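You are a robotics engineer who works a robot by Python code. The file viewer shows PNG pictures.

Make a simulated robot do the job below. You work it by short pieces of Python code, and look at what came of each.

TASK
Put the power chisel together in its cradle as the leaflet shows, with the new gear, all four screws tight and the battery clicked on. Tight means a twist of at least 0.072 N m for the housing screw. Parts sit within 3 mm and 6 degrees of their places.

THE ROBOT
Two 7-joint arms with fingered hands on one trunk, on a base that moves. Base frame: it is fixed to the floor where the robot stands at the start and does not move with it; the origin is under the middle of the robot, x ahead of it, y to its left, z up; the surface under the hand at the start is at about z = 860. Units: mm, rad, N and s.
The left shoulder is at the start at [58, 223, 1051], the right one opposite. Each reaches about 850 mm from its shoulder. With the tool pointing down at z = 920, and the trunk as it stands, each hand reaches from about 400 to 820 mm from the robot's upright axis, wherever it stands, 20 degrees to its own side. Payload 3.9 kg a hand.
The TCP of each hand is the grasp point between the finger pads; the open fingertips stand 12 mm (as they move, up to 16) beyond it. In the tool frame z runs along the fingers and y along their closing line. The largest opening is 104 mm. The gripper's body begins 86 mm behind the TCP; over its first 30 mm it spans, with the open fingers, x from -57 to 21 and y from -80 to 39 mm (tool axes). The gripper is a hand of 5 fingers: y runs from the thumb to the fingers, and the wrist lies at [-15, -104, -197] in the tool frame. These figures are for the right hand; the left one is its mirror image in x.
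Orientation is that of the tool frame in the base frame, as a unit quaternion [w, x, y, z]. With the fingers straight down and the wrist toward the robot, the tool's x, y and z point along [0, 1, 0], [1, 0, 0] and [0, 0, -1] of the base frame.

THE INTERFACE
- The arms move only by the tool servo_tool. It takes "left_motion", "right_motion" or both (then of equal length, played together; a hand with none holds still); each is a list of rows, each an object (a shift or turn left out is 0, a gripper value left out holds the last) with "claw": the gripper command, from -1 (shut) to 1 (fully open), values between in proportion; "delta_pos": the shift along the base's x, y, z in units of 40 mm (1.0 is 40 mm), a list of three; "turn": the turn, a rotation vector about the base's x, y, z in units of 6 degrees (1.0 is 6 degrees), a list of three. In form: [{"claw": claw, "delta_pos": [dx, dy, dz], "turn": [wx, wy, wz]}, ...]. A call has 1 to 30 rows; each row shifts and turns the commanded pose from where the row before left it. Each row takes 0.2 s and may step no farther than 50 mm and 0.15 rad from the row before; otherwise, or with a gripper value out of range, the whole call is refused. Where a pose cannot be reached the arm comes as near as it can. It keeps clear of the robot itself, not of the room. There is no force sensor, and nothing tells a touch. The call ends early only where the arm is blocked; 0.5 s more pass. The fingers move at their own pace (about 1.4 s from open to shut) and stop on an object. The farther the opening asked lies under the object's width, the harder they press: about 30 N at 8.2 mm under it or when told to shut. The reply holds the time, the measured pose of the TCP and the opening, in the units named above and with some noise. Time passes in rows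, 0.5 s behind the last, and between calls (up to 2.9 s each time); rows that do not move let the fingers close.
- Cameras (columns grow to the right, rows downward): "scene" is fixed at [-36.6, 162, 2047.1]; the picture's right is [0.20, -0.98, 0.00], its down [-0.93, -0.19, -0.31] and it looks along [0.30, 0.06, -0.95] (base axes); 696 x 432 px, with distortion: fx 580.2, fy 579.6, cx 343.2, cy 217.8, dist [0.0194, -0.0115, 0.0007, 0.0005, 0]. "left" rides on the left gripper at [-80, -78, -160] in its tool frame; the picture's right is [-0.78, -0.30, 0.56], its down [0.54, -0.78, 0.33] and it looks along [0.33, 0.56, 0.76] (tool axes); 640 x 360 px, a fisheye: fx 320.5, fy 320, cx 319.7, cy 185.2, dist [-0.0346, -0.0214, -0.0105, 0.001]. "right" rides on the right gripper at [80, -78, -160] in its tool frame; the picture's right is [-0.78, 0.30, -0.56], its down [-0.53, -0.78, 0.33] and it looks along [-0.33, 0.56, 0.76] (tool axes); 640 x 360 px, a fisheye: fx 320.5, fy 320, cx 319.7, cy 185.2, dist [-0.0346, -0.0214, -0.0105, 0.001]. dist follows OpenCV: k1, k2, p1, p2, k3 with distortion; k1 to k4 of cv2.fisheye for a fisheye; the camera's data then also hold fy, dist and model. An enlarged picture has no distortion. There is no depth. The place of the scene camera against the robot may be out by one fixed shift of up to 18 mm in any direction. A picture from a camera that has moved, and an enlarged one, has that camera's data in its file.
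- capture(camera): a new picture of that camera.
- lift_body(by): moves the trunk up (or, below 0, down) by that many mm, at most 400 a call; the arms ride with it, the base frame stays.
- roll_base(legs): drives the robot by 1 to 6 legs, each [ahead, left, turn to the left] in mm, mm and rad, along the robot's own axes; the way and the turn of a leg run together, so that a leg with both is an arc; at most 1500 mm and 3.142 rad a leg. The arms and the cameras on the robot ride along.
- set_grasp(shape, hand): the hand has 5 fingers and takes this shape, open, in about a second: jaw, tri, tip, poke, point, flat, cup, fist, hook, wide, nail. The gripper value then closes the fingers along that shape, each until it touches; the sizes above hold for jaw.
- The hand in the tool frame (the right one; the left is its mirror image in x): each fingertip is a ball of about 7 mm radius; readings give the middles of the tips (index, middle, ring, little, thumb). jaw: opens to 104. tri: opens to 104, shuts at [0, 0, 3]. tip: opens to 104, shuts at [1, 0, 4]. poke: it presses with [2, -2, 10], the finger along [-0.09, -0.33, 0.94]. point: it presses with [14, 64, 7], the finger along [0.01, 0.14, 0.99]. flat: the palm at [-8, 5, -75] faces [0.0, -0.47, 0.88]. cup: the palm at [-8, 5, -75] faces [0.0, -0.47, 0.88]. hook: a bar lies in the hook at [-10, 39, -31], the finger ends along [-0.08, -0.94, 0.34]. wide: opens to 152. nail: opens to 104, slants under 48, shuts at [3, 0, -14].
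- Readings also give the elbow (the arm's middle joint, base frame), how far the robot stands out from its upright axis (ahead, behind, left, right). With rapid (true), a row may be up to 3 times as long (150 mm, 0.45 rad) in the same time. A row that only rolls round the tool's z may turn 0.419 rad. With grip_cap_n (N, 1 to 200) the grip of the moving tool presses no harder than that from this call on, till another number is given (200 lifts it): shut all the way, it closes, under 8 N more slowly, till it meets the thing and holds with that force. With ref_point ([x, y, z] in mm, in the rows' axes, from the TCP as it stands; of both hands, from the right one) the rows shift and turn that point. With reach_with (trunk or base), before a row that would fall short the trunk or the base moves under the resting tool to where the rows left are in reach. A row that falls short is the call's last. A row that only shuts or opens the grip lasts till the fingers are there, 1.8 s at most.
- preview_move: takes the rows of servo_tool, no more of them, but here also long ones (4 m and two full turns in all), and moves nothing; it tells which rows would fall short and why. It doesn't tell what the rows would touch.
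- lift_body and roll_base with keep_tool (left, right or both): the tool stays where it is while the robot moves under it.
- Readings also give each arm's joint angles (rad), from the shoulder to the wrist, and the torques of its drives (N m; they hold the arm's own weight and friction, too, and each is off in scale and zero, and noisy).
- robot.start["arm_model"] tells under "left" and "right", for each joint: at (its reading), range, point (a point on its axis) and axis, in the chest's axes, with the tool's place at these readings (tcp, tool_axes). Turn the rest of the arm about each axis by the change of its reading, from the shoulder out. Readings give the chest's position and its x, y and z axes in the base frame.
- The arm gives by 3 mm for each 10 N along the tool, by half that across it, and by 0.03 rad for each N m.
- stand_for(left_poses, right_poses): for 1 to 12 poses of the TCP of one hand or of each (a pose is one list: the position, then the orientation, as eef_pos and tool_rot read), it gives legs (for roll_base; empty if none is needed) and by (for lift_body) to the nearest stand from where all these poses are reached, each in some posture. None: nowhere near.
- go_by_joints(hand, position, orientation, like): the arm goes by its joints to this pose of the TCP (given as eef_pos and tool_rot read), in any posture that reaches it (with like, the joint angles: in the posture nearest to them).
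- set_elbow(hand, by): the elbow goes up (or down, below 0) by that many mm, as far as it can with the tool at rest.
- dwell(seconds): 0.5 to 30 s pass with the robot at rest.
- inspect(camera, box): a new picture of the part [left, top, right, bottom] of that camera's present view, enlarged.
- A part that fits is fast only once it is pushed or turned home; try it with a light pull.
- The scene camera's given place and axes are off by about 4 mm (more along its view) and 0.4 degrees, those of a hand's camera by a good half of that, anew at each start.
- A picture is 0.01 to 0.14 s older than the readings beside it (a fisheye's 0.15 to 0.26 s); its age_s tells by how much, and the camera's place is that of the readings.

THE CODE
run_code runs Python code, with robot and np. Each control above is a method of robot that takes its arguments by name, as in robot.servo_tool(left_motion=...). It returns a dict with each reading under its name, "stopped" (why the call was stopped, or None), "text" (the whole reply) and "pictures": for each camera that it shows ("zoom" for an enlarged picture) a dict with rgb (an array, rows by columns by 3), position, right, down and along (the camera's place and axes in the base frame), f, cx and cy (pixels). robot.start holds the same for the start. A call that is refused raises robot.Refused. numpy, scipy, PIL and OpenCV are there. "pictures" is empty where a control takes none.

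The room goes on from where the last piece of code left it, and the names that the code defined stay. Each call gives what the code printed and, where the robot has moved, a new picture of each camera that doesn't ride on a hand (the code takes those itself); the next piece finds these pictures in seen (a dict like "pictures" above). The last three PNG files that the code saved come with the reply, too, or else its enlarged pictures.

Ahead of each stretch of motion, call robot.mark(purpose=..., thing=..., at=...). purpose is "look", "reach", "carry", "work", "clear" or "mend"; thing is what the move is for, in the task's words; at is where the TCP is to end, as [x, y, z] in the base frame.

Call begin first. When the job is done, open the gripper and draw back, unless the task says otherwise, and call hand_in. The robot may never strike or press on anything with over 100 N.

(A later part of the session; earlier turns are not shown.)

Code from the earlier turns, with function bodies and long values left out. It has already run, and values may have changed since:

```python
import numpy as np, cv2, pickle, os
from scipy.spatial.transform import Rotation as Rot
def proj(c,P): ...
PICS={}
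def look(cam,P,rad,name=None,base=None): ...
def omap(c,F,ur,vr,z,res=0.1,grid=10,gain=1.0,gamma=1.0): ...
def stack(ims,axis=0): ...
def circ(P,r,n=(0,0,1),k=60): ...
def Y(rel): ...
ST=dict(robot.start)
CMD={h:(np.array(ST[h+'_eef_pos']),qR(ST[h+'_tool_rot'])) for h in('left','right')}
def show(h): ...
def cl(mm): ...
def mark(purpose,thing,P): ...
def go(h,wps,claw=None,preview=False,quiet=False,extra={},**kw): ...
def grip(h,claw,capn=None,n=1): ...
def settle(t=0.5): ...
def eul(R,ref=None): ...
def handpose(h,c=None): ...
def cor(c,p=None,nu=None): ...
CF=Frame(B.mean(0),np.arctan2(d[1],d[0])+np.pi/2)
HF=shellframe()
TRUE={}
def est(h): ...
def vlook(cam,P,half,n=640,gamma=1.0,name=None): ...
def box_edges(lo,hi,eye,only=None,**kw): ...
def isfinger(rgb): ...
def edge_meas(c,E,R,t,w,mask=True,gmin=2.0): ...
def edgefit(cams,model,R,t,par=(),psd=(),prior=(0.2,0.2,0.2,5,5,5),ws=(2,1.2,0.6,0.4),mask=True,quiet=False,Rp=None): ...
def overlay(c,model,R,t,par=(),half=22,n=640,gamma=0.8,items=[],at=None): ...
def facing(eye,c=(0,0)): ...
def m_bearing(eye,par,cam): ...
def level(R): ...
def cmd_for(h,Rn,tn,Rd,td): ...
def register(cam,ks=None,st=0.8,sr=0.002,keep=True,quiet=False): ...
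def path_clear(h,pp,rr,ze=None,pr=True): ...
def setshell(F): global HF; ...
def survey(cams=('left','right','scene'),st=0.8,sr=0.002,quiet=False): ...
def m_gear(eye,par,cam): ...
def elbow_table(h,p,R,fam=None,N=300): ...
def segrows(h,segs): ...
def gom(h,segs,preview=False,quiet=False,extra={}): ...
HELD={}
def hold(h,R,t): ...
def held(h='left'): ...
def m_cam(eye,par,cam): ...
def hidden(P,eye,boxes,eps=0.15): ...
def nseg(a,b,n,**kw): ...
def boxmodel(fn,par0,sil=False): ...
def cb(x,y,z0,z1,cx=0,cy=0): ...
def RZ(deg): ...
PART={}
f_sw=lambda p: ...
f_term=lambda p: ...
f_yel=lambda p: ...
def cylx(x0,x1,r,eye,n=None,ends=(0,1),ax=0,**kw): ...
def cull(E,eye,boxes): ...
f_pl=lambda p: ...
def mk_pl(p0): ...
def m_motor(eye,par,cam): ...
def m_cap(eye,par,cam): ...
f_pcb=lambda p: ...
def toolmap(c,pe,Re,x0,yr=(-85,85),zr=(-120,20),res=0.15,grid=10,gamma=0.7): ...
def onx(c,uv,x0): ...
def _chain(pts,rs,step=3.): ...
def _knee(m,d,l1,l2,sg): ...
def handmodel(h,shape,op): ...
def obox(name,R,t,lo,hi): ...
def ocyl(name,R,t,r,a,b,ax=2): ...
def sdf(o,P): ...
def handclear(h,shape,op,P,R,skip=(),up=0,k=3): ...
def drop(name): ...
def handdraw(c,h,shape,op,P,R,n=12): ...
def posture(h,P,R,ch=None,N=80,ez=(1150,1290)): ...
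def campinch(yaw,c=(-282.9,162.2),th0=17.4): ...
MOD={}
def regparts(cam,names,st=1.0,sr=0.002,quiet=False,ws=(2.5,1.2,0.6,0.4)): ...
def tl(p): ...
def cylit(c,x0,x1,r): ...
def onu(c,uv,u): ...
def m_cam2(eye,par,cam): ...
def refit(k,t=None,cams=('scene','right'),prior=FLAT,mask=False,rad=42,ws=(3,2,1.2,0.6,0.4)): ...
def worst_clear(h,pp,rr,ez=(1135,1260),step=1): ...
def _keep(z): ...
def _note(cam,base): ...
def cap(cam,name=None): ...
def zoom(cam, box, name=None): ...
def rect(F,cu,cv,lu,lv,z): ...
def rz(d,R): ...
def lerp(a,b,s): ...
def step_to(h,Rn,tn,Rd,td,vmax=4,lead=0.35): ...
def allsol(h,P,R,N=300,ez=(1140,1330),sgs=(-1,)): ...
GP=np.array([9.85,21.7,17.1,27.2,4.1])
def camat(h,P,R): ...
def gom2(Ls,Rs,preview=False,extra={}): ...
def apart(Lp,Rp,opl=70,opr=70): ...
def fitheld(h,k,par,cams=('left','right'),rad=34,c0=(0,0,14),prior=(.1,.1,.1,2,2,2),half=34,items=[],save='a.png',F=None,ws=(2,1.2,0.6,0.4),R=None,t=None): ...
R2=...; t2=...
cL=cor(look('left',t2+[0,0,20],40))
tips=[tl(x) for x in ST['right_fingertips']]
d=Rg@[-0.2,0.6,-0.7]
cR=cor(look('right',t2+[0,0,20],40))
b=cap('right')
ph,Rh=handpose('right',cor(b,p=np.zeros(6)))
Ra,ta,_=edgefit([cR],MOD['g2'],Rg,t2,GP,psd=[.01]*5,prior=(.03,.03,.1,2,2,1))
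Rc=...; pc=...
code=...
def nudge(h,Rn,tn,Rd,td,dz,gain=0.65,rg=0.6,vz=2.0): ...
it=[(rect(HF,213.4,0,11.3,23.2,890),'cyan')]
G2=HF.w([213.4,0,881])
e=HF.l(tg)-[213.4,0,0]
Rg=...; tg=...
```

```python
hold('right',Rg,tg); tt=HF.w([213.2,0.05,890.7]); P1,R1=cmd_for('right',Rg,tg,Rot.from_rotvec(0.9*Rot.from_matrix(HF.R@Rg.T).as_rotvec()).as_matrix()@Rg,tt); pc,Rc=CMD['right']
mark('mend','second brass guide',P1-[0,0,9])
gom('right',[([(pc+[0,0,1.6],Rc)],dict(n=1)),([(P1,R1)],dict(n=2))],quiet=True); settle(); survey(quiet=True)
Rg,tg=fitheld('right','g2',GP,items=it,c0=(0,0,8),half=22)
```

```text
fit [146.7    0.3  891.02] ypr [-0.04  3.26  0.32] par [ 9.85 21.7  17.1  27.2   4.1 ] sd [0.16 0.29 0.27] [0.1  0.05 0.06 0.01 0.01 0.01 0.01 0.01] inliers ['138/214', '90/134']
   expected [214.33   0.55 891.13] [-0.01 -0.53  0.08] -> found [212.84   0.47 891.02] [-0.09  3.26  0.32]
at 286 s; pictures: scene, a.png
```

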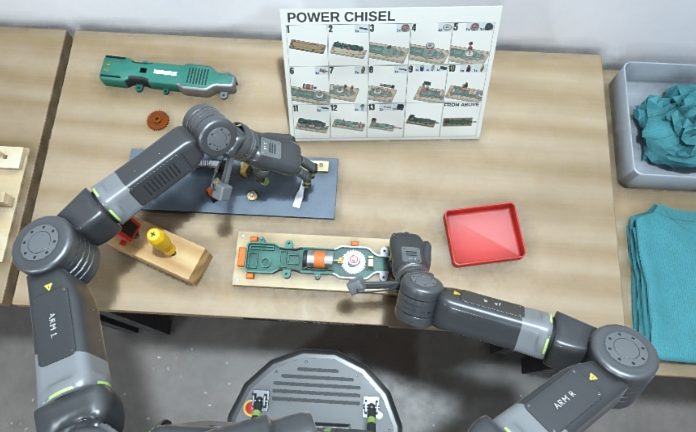

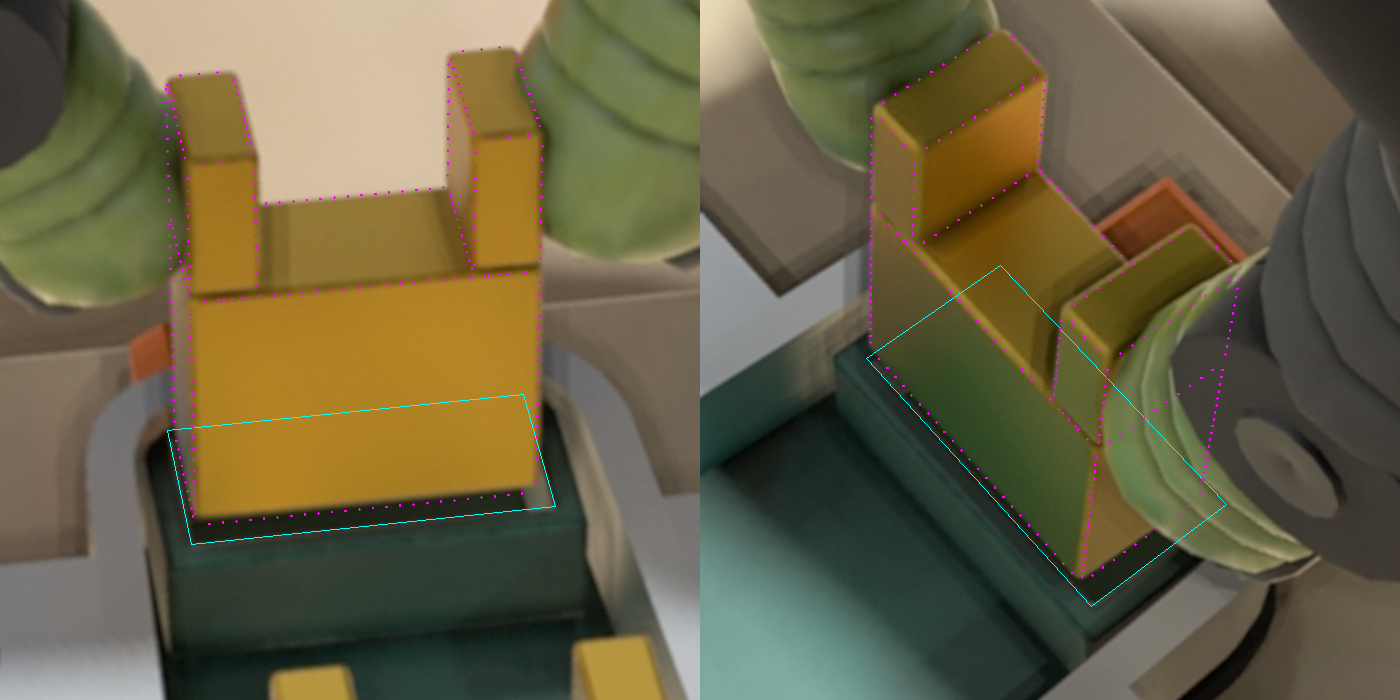

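```python
hold('right',Rg,tg); tt=HF.w([212.95,0.1,890.9]); P1,R1=cmd_for('right',Rg,tg,Rot.from_rotvec(0.75*Rot.from_matrix(HF.R@Rg.T).as_rotvec()).as_matrix()@Rg,tt)
gom('right',[([(P1,R1)],dict(n=2))],quiet=True); settle(); survey(quiet=True)
Rg,tg=fitheld('right','g2',GP,items=it,c0=(0,0,8),half=22,save='b.png'); e=HF.l(tg)-[213.2,0,0]
if np.abs(e[:2]).max()<0.55:
    hold('right',Rg,tg); pc,Rc=CMD['right']; go('right',[(pc-[0,0,tg[2]-888.2],Rc)],n=3,ease=False,quiet=True); settle(); survey(quiet=True)
    Rg,tg=fitheld('right','g2',GP,items=it,c0=(0,0,8),half=22)
```

```text
fit [146.67  -0.59 890.46] ypr [0.03 1.09 0.31] par [ 9.85 21.7  17.1  27.2   4.1 ] sd [0.18 0.31 0.28] [0.11 0.06 0.07 0.01 0.01 0.01 0.01 0.01] inliers ['124/199', '82/139']
   expected [212.91  -0.57 890.52] [-0.07  0.84  0.02] -> found [212.81  -0.42 890.46] [-0.02  1.09  0.31]
fit [146.75  -0.44 889.43] ypr [0.37 1.83 0.29] par [ 9.85 21.7  17.1  27.2   4.1 ] sd [0.2  0.3  0.25] [0.1  0.06 0.07 0.01 0.01 0.01 0.01 0.01] inliers ['146/216', '94/168']
   expected [213.22  -0.27 888.71] [-0.04  1.08  0.32] -> found [212.89  -0.28 889.43] [0.32 1.83 0.29]
at 288 s; pictures: scene, b.png, a.png
```

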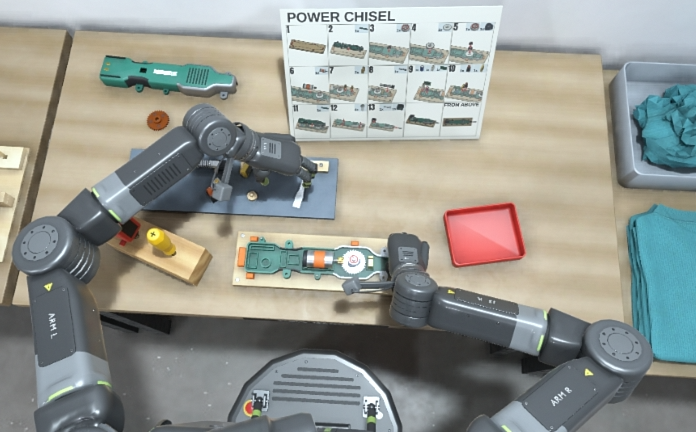

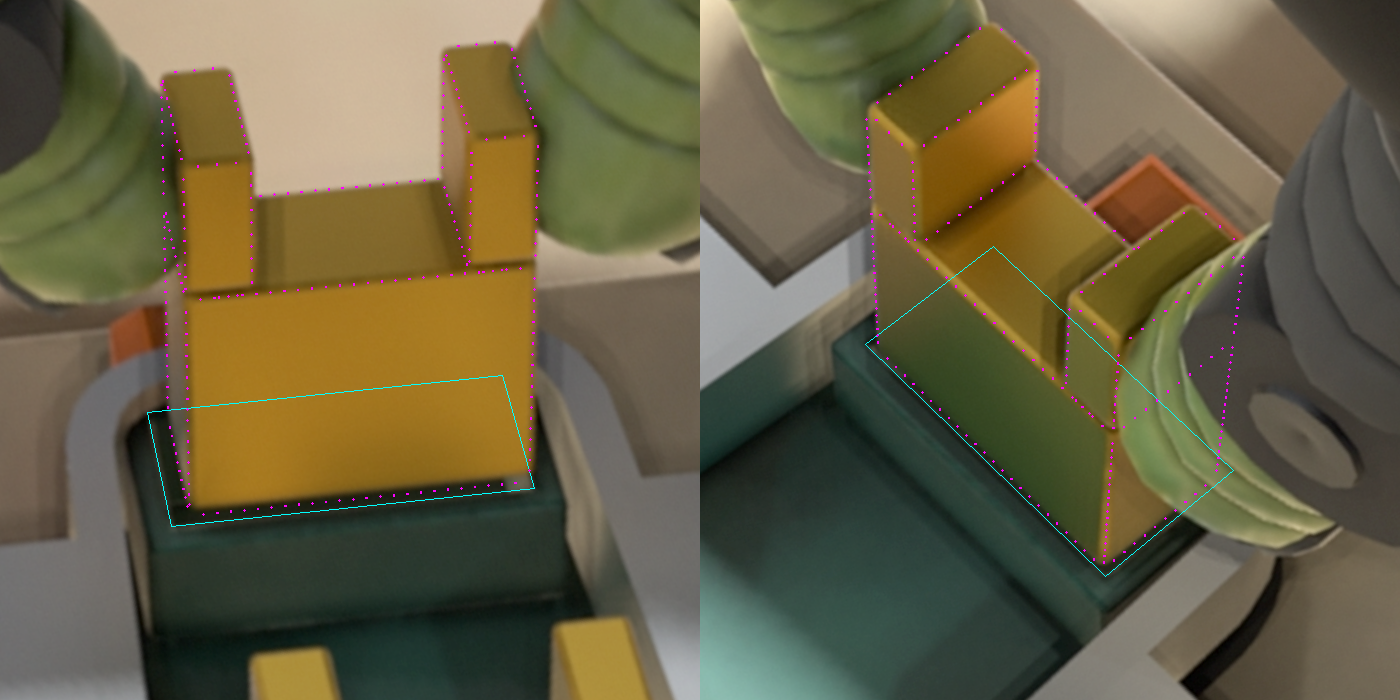

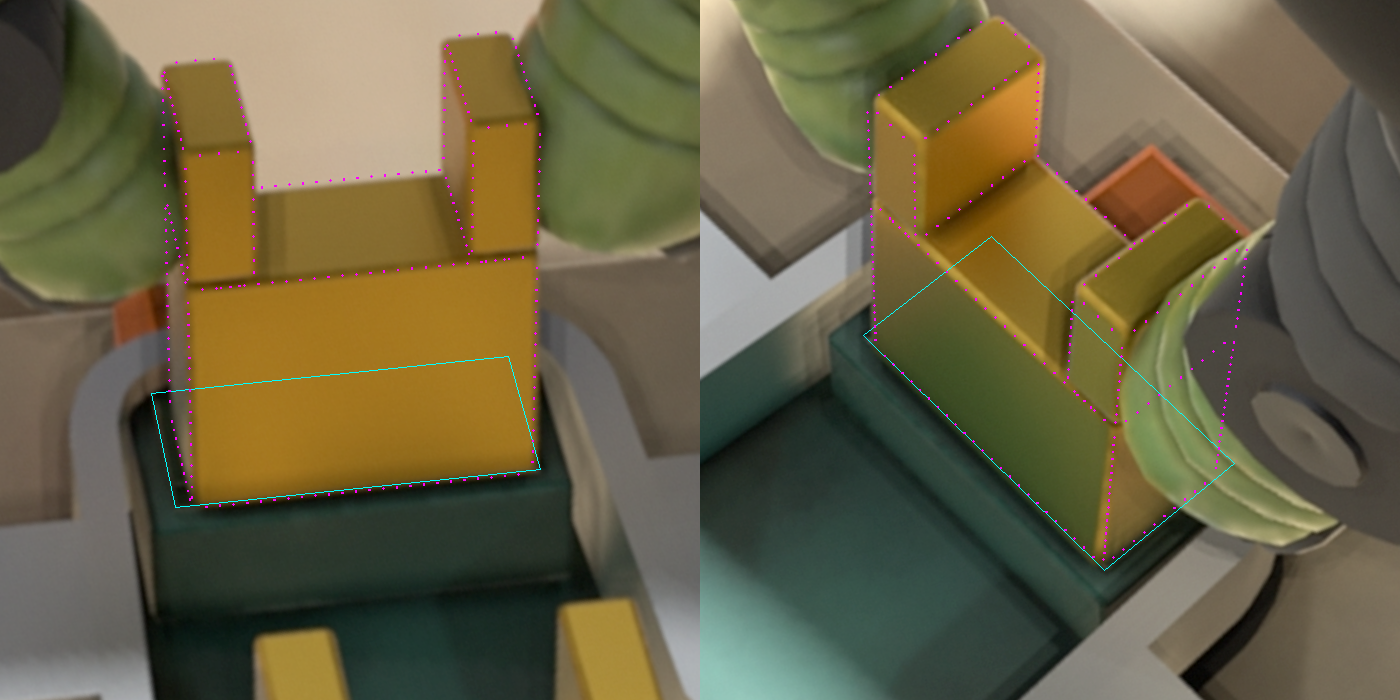

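```python
pc,Rc=CMD['right']; hold('right',Rg,tg)
go('right',[(pc+HF.R@[0.15,0.65,0],Rc)],n=2,quiet=True); settle(); survey(quiet=True); show('right')
Rg,tg=fitheld('right','g2',GP,items=it,c0=(0,0,8),half=22)
```

```text
right t 289.3 uvz [146.56  -0.32 914.  ] yaw -0.93 err [0.21 0.14 0.94] [-0.01 -0.02 -0.02] open 18.2 tip stopped None
   q [ 1.05  0.95 -1.54  2.27  0.42 -1.33  1.5 ] tau [ 8.99  3.41  4.82  2.59 -0.69  0.18  0.05] elbow [ 461. -193. 1153.]
   tips [[0.1, 16.1, 3.7], [-8.0, -1.8, -58.7], [-24.9, -4.3, -66.3], [-36.8, -5.7, -71.2], [0.0, -16.2, 3.1]]
fit [146.1    0.04 889.3 ] ypr [-0.3   2.79 -0.11] par [ 9.85 21.7  17.1  27.2   4.1 ] sd [0.19 0.34 0.25] [0.11 0.06 0.07 0.01 0.01 0.01 0.01 0.01] inliers ['111/223', '95/163']
   expected [212.75   0.45 889.1 ] [0.31 1.84 0.3 ] -> found [212.23   0.21 889.3 ] [-0.35  2.79 -0.11]
at 289 s; pictures: scene, a.png
```

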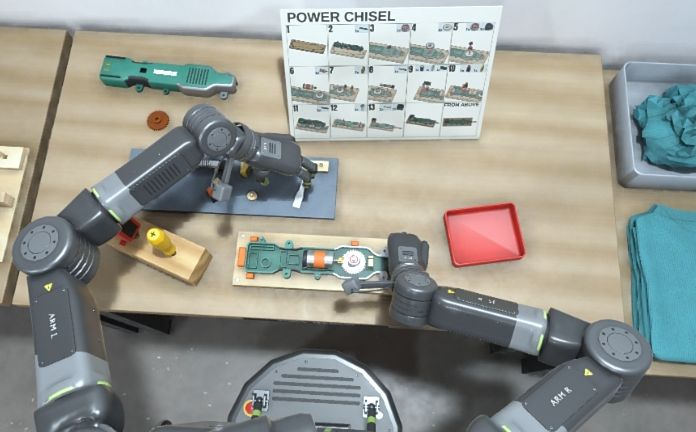

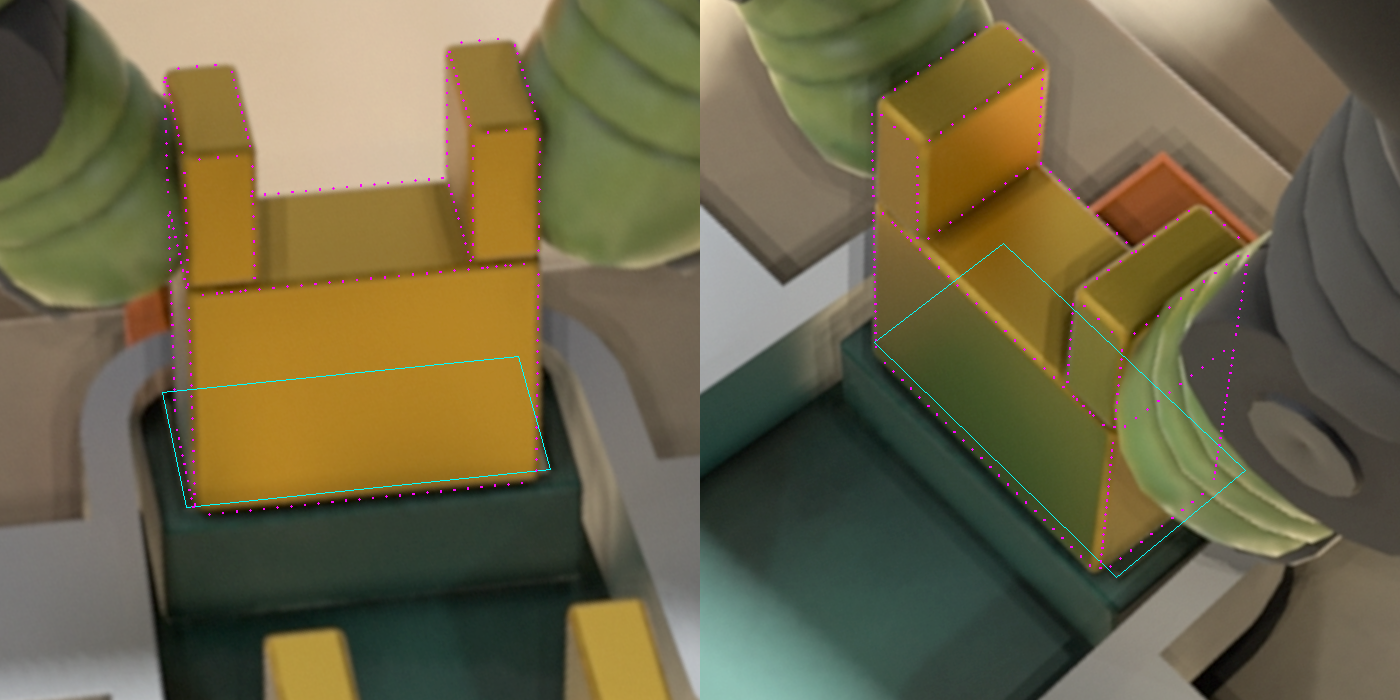

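```python
pc,Rc=CMD['right']; hold('right',Rg,tg)
gom('right',[([(pc+HF.R@[0.7,-0.1,0.8],Rc)],dict(n=2)),([(pc+HF.R@[0.7,-0.1,-1.6],Rc)],dict(n=3,ease=False))],quiet=True); settle(); survey(quiet=True); show('right')
Rg,tg=fitheld('right','g2',GP,items=it,c0=(0,0,8),half=22)
```

```text
right t 291.0 uvz [146.86  -0.37 913.4 ] yaw -0.93 err [-0.19  0.2   1.94] [ 0.08  0.06 -0.02] open 18.3 tip stopped None
   q [ 1.04  0.95 -1.54  2.27  0.42 -1.33  1.5 ] tau [ 8.93  3.71  4.52  1.96 -0.53  0.3   0.09] elbow [ 461. -193. 1153.]
   tips [[0.1, 16.1, 3.7], [-8.0, -1.8, -58.7], [-24.9, -4.3, -66.3], [-36.8, -5.7, -71.2], [0.0, -16.2, 3.1]]
fit [145.61   0.04 889.7 ] ypr [-1.33  5.42 -0.29] par [ 9.85 21.7  17.1  27.2   4.1 ] sd [0.17 0.28 0.26] [0.09 0.05 0.07 0.01 0.01 0.01 0.01 0.01] inliers ['123/223', '91/165']
   expected [212.57   0.24 888.77] [-0.34  2.82 -0.09] -> found [211.74   0.21 889.7 ] [-1.38  5.42 -0.29]
at 291 s; pictures: scene, a.png
```

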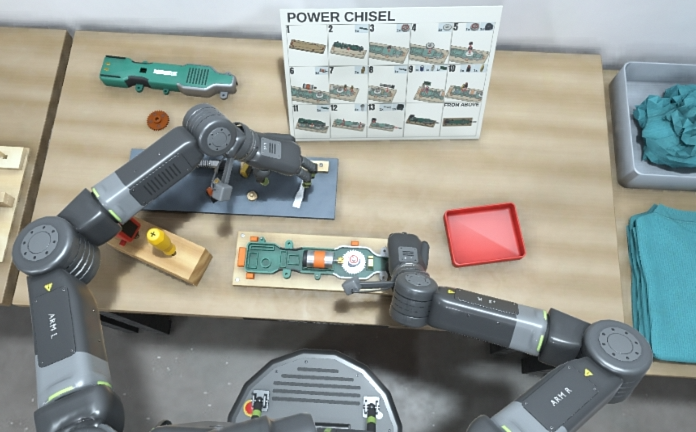

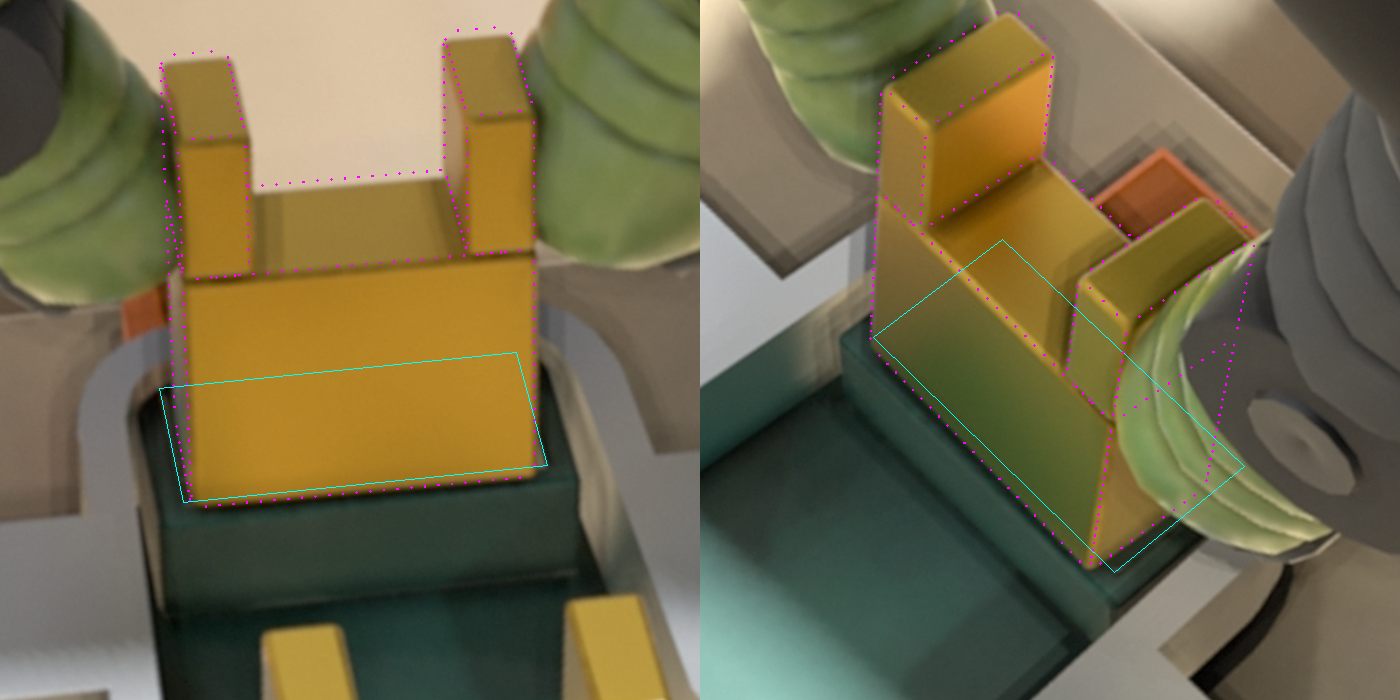

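```python
pc,Rc=CMD['right']; hold('right',Rg,tg)
gom('right',[([(pc+HF.R@[0,0,3.4],Rc)],dict(n=2))],quiet=True); settle(); survey(quiet=True); show('right')
Rg,tg=fitheld('right','g2',GP,items=it,c0=(0,0,8),half=22,ws=(3,2,1.2,.6,.4))
```

```text
right t 292.3 uvz [147.47  -0.35 916.  ] yaw -0.93 err [0.42 0.21 1.14] [-0.01 -0.02 -0.02] open 18.2 tip stopped None
   q [ 1.04  0.95 -1.54  2.28  0.42 -1.33  1.5 ] tau [ 9.44  3.92  5.45  2.73 -0.81  0.17  0.1 ] elbow [ 456. -192. 1152.]
   tips [[0.1, 16.1, 3.7], [-8.0, -1.8, -58.7], [-24.9, -4.3, -66.3], [-36.8, -5.7, -71.2], [-0.4, -15.6, 2.8]]
fit [146.46  -0.16 889.3 ] ypr [-1.16  2.83 -0.06] par [ 9.85 21.7  17.1  27.2   4.1 ] sd [0.18 0.33 0.26] [0.11 0.06 0.07 0.01 0.01 0.01 0.01 0.01] inliers ['130/218', '103/153']
   expected [211.79  -0.23 891.06] [-1.41  5.33 -0.37] -> found [212.6   0.  889.3] [-1.21  2.83 -0.06]
at 292 s; pictures: scene, a.png
```

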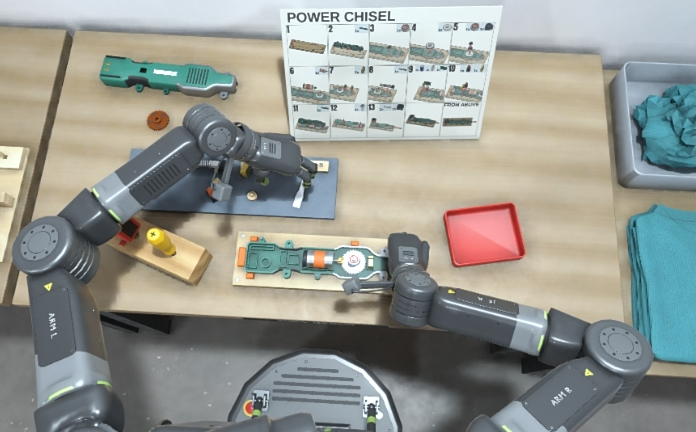

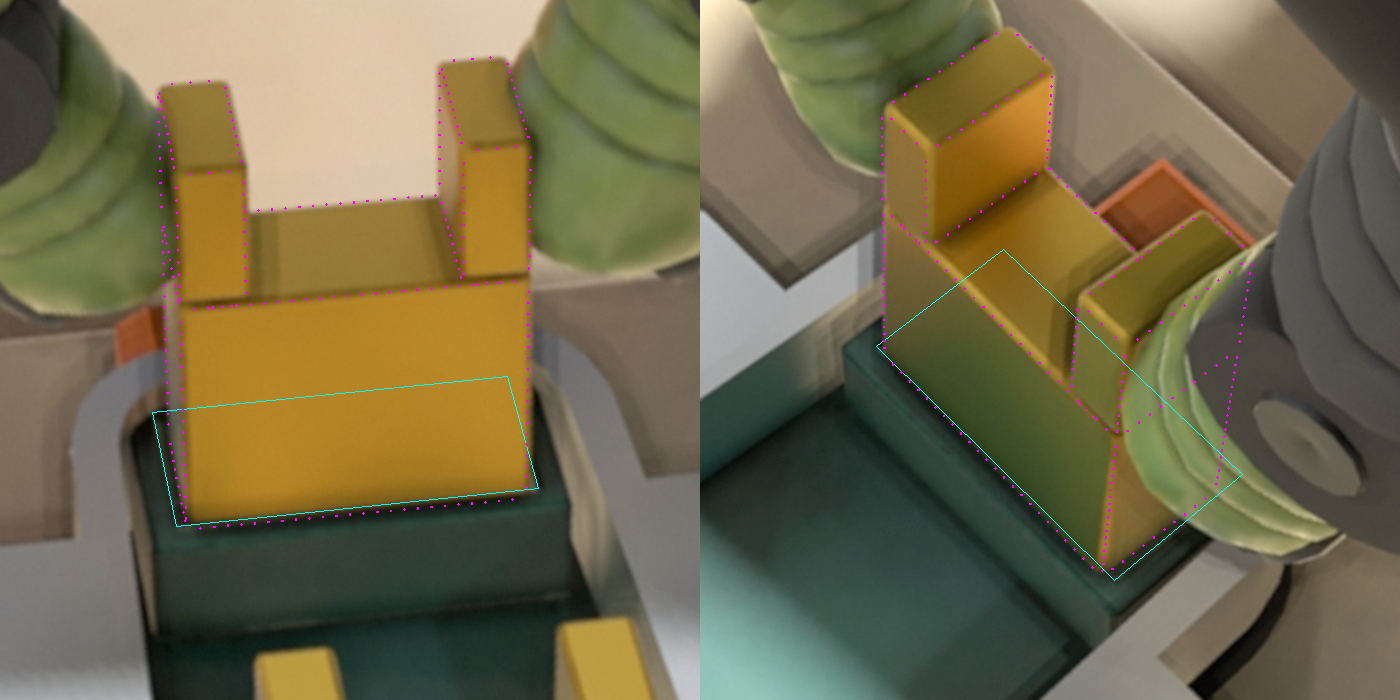

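```python
hold('right',Rg,tg); P1,R1=cmd_for('right',Rg,tg,rz(1.0,Rg),tg+HF.R@[0.7,0.05,0.8])
gom('right',[([(P1,R1)],dict(n=2))],quiet=True); settle(); survey(quiet=True); show('right')
Rg,tg=fitheld('right','g2',GP,items=it,c0=(0,0,8),half=22,ws=(3,2,1.2,.6,.4))
```

```text
right t 293.3 uvz [147.68  -0.99 915.5 ] yaw -0.03 err [-0.08 -0.49 -0.16] [ 0.01 -0.02 -0.13] open 18.2 tip stopped None
   q [ 1.05  0.96 -1.54  2.28  0.43 -1.31  1.48] tau [10.07  4.15  5.88  2.69 -0.79  0.13  0.05] elbow [ 459. -193. 1156.]
   tips [[0.1, 16.1, 3.7], [-8.0, -1.8, -58.7], [-24.9, -4.3, -66.3], [-36.8, -5.7, -71.2], [-0.4, -15.6, 2.8]]
fit [147.45  -0.41 890.02] ypr [-0.39  1.97 -0.31] par [ 9.85 21.7  17.1  27.2   4.1 ] sd [0.19 0.33 0.28] [0.12 0.06 0.07 0.01 0.01 0.01 0.01 0.01] inliers ['121/198', '93/136']
   expected [213.22  -0.07 889.97] [-0.36  2.93 -0.09] -> found [213.59  -0.25 890.02] [-0.44  1.97 -0.31]
at 293 s; pictures: scene, a.png
```

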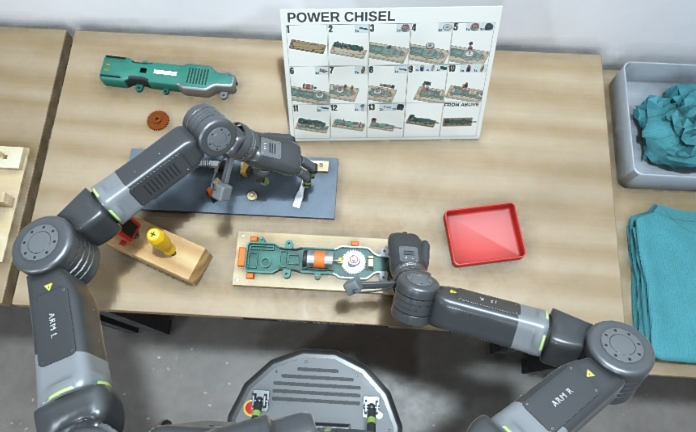

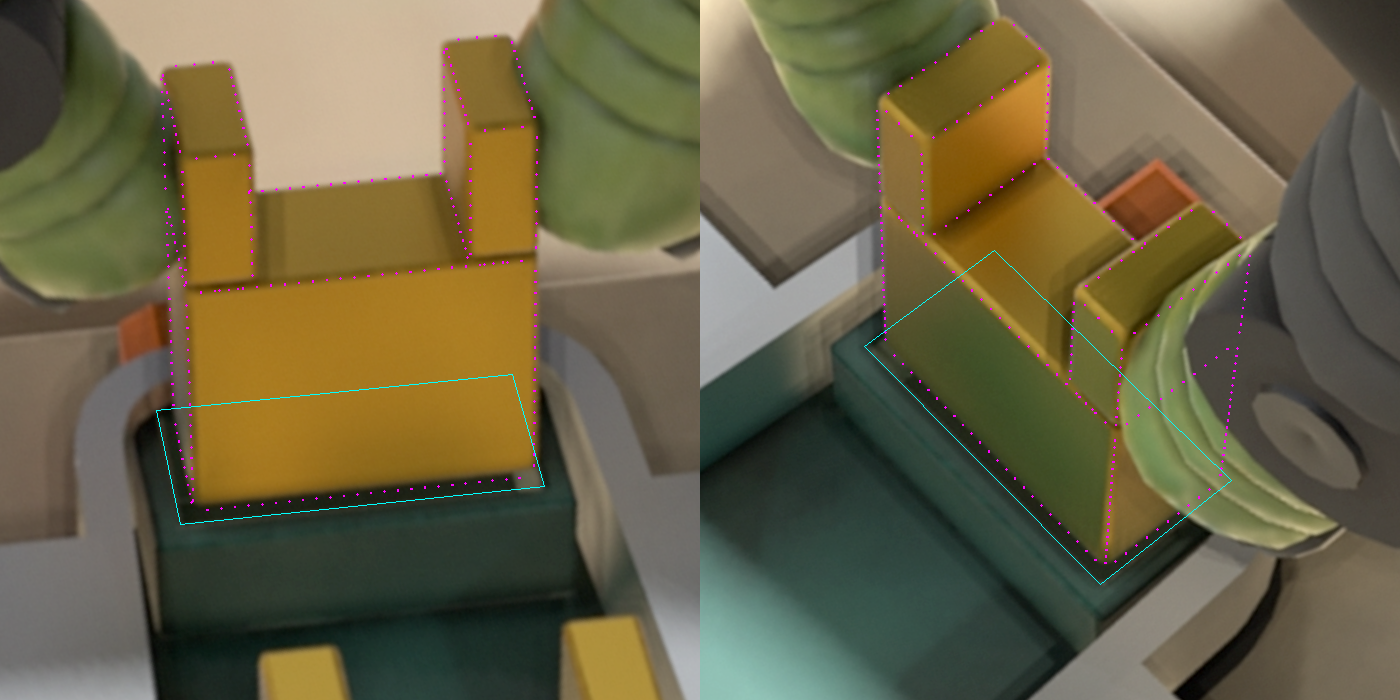

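```python
hold('right',Rg,tg); pc,Rc=CMD['right']; d=HF.R@[-0.15,0.3,0]
gom('right',[([(pc+d,Rc)],dict(n=1)),([(pc+d-[0,0,2.4],Rc)],dict(n=3,ease=False))],quiet=True); settle(); survey(quiet=True); show('right')
Rg,tg=fitheld('right','g2',GP,items=it,c0=(0,0,8),half=22,ws=(3,2,1.2,.6,.4))
```

```text
right t 294.9 uvz [148.18  -1.06 914.4 ] yaw -0.03 err [ 0.56 -0.86  1.14] [ 0.01 -0.02 -0.13] open 18.2 tip stopped None
   q [ 1.04  0.96 -1.54  2.28  0.43 -1.31  1.48] tau [ 9.19  3.98  5.21  2.63 -0.7   0.17  0.16] elbow [ 459. -193. 1152.]
   tips [[0.1, 16.1, 3.7], [-8.0, -1.8, -58.7], [-24.9, -4.3, -66.3], [-36.8, -5.7, -71.2], [-0.4, -15.6, 2.8]]
fit [146.93  -0.28 889.01] ypr [-0.31  4.63 -0.06] par [ 9.85 21.7  17.1  27.2   4.1 ] sd [0.2  0.34 0.27] [0.12 0.06 0.06 0.01 0.01 0.01 0.01 0.01] inliers ['119/198', '102/160']
   expected [213.83  -0.28 888.48] [-0.45  1.99 -0.32] -> found [213.07  -0.12 889.01] [-0.36  4.63 -0.06]
at 295 s; pictures: scene, a.png
```

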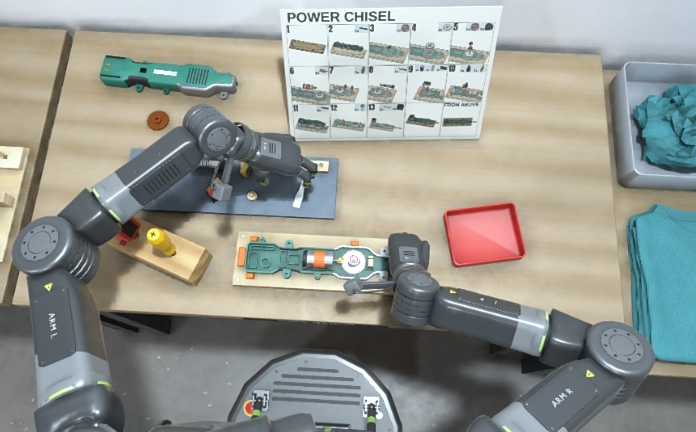

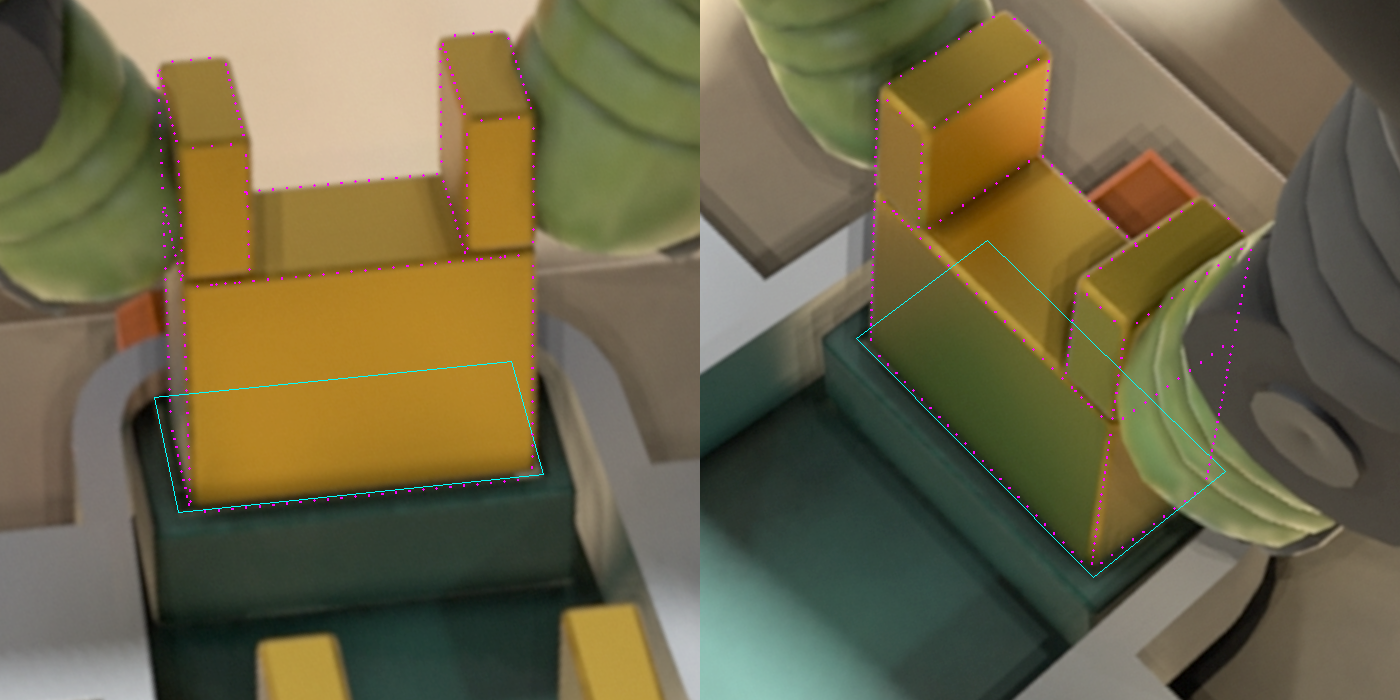

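```python
ims=[]
for k in('S10a','S10b','S10c','R10a','R10b','R10g1','R10g'):
    c=cor(PICS[k]); uv=proj(c,HF.w([213.4,0,890])); H_,W_=c['rgb'].shape[:2]
    if 0<uv[0]<W_ and 0<uv[1]<H_: print(k,uv,CF.l(c['position'])); ims.append(omap(c,HF,(200,228),(-20,20),890,res=0.06,grid=2,gamma=0.55))
stack(ims[:3],1).save('a.png')
cR=cor(look('right',HF.w([213.4,0,892]),22)); cL=cor(look('left',HF.w([213.4,0,892]),24))
stack([omap(c,HF,(200,228),(-20,20),890,res=0.05,grid=2,gamma=0.55) for c in(cR,cL)],1).save('b.png')
```

```text
S10c [561.69 232.28] [  68.68 -273.47 2050.91]
R10a [152.83 506.53] [ 268.25   72.31 1134.88]
at 295 s; pictures: a.png, b.png
```

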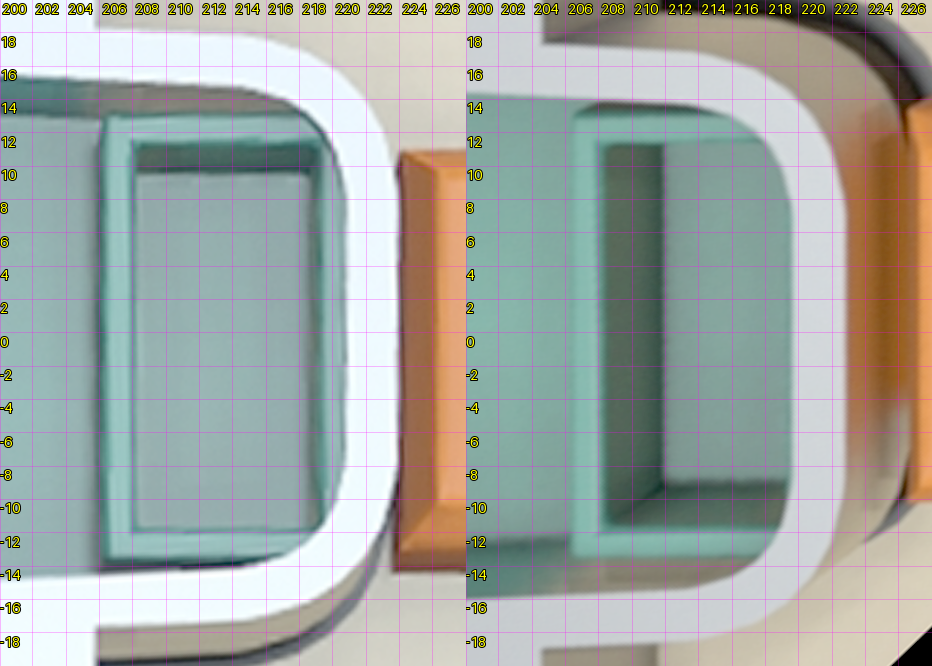

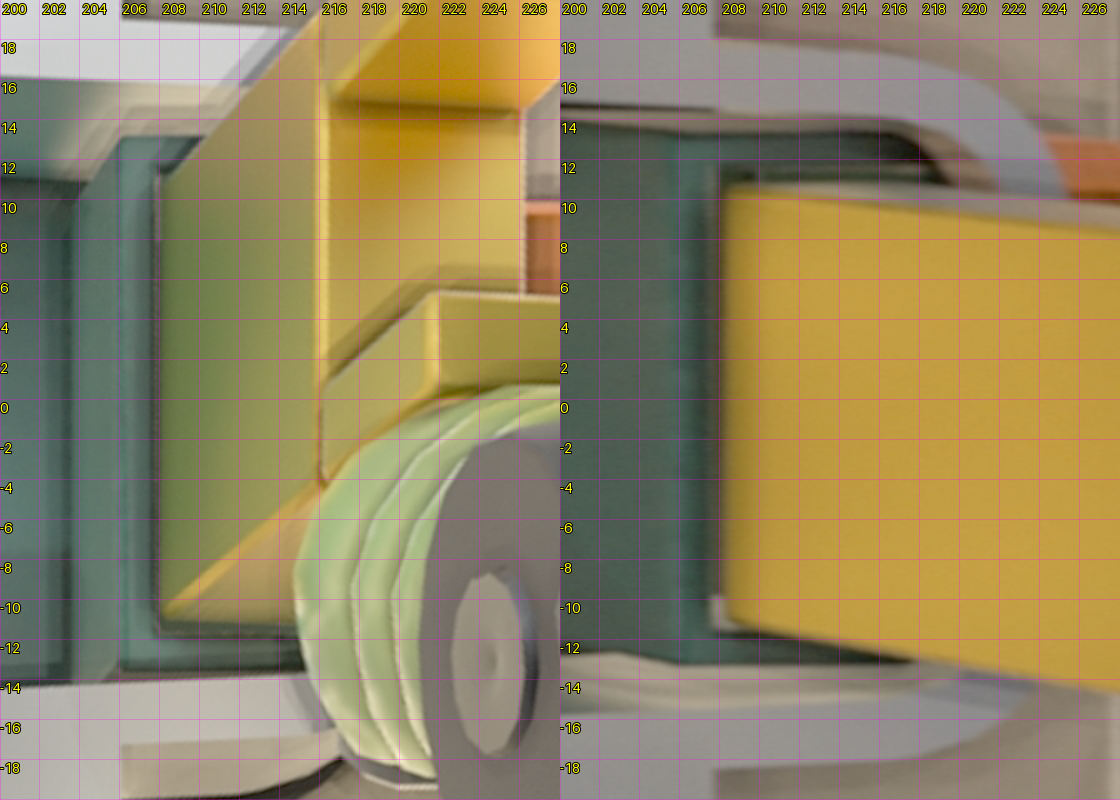

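```python
import os
s=open('lib.py').read()
show('right'); show('left')
import types
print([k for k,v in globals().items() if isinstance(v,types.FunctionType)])
print(GP, HF.l(tg), eul(Rg,HF.R))
a=vlook('right',HF.w([213.4,0,895]),22,n=800); b=vlook('left',HF.w([213.4,0,895]),22,n=800)
from PIL import Image
Image.fromarray(a['rgb']).save('a.png'); Image.fromarray(b['rgb']).save('b.png')
Image.fromarray(cap('right')['rgb']).save('c.png')
```

```text
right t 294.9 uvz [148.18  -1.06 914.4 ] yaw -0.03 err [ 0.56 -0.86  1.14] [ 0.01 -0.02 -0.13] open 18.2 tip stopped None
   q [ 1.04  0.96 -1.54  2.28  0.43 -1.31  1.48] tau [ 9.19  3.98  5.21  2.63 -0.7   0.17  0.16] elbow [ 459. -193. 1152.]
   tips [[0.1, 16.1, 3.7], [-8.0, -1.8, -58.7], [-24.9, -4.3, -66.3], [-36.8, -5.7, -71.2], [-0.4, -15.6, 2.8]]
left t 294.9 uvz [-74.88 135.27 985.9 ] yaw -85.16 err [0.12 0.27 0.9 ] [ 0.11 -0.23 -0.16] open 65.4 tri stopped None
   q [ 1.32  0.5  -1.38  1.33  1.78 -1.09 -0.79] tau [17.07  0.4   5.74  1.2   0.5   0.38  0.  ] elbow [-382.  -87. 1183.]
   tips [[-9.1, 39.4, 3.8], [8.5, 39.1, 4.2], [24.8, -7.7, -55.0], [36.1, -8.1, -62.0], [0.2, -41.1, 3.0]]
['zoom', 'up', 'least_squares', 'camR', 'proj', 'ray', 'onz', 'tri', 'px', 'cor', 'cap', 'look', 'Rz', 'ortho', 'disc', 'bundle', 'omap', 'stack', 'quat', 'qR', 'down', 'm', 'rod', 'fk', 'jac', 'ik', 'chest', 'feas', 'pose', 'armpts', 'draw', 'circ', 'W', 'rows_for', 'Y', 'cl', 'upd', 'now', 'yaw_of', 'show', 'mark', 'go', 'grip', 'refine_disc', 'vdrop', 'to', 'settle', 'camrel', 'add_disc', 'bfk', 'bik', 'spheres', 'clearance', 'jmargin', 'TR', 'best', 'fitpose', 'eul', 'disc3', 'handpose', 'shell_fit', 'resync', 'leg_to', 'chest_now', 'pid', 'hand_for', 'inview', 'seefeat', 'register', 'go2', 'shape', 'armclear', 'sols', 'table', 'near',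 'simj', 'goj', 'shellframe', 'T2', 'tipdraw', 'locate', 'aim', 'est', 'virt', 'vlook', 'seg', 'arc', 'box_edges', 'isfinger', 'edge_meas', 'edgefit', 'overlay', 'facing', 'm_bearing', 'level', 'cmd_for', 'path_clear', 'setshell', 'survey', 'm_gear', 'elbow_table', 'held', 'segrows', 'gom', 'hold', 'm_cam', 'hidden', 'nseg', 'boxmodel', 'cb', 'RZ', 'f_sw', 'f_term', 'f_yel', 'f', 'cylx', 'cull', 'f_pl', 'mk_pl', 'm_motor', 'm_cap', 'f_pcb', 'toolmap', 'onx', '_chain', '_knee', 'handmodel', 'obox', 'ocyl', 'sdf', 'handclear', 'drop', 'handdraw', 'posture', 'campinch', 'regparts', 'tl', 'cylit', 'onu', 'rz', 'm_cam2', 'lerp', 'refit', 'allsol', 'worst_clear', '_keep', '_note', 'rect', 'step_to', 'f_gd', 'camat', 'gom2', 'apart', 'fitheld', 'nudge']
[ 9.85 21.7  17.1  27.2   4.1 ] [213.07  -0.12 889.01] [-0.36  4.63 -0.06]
at 295 s; pictures: a.png, b.png, c.png
```

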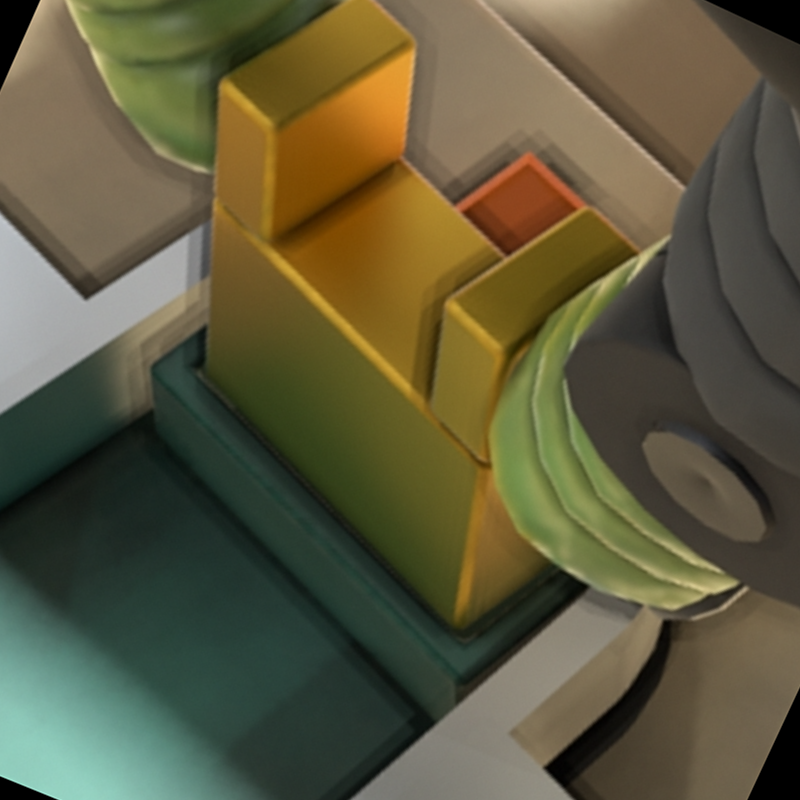

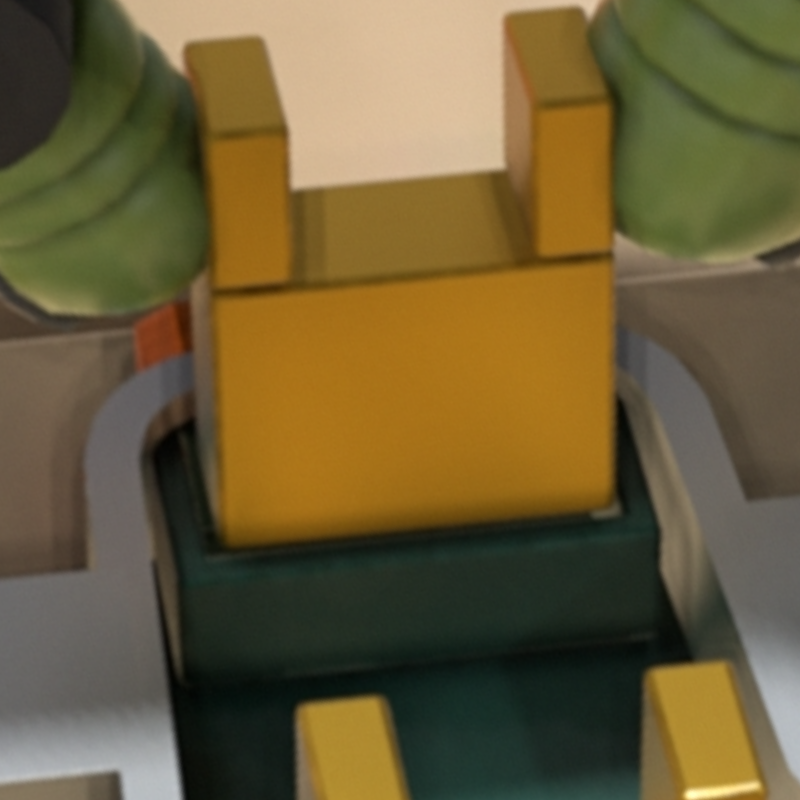

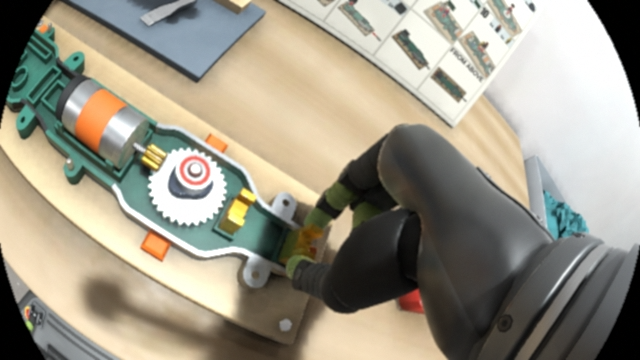

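```python
Rh,th=held('right'); print('unloaded',HF.l(th),eul(Rh,HF.R))
pe,Re=est('right'); print('hand',HF.l(pe),eul(Re@Y(0).T@CF.R,HF.R))
print('pinch',HF.l(pe+Re@[0,0,3.4]))
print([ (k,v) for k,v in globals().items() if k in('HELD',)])
for n in ('hold','held','cmd_for','gom','segrows','level','refit','path_clear','overlay'):
    i=s.find('def '+n+'('); print(s[i:s.find('\ndef ',i+5)] if i>=0 else n+' ?')
```

```text
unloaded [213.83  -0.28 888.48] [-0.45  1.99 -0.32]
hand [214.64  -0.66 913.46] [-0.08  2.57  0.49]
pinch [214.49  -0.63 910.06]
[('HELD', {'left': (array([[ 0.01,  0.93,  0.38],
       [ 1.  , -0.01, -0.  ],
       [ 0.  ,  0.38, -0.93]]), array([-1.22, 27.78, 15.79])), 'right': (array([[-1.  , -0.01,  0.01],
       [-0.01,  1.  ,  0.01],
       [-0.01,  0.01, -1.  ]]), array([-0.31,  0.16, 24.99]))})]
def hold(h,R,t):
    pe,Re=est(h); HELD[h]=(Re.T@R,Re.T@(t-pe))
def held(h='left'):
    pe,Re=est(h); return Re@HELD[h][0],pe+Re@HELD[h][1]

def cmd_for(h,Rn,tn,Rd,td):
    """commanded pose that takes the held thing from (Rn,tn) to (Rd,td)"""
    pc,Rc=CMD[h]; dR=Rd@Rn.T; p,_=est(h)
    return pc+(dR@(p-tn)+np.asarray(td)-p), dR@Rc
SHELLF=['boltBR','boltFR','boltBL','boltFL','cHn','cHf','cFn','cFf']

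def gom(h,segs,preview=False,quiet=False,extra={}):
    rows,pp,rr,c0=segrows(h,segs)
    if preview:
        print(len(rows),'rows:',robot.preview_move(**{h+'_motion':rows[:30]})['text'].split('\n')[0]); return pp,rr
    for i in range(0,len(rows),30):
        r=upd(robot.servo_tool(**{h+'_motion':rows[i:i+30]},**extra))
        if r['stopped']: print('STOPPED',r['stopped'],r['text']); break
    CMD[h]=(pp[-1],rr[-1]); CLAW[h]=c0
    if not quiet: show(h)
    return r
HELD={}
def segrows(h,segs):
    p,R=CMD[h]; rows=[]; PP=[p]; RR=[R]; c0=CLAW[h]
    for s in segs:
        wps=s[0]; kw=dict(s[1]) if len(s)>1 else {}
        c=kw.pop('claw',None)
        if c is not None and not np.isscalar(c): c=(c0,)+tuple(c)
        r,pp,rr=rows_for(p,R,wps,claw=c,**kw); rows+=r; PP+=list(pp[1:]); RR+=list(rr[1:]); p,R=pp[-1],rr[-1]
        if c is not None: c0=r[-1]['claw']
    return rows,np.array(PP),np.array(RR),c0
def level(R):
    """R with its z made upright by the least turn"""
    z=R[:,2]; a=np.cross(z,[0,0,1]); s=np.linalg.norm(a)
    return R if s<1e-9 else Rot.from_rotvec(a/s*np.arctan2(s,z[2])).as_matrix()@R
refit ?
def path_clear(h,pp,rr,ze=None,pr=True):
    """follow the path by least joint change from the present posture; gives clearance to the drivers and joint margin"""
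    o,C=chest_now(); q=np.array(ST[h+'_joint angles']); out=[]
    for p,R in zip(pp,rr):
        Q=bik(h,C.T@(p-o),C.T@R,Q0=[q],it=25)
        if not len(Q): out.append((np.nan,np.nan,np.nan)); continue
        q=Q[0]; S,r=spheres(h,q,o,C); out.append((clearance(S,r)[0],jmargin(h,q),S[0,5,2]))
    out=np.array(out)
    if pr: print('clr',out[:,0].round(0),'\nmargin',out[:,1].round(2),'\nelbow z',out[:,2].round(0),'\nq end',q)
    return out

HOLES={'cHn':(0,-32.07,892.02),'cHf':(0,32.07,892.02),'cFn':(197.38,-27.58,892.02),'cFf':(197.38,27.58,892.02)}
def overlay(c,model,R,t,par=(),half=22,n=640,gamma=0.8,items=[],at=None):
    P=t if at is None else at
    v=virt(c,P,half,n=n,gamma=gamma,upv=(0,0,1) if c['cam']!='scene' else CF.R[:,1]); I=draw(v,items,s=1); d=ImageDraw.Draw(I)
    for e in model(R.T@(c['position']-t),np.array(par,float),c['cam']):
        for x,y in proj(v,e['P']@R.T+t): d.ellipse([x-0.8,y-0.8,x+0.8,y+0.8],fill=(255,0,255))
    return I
at 295 s; pictures: none, as the robot has not moved
```

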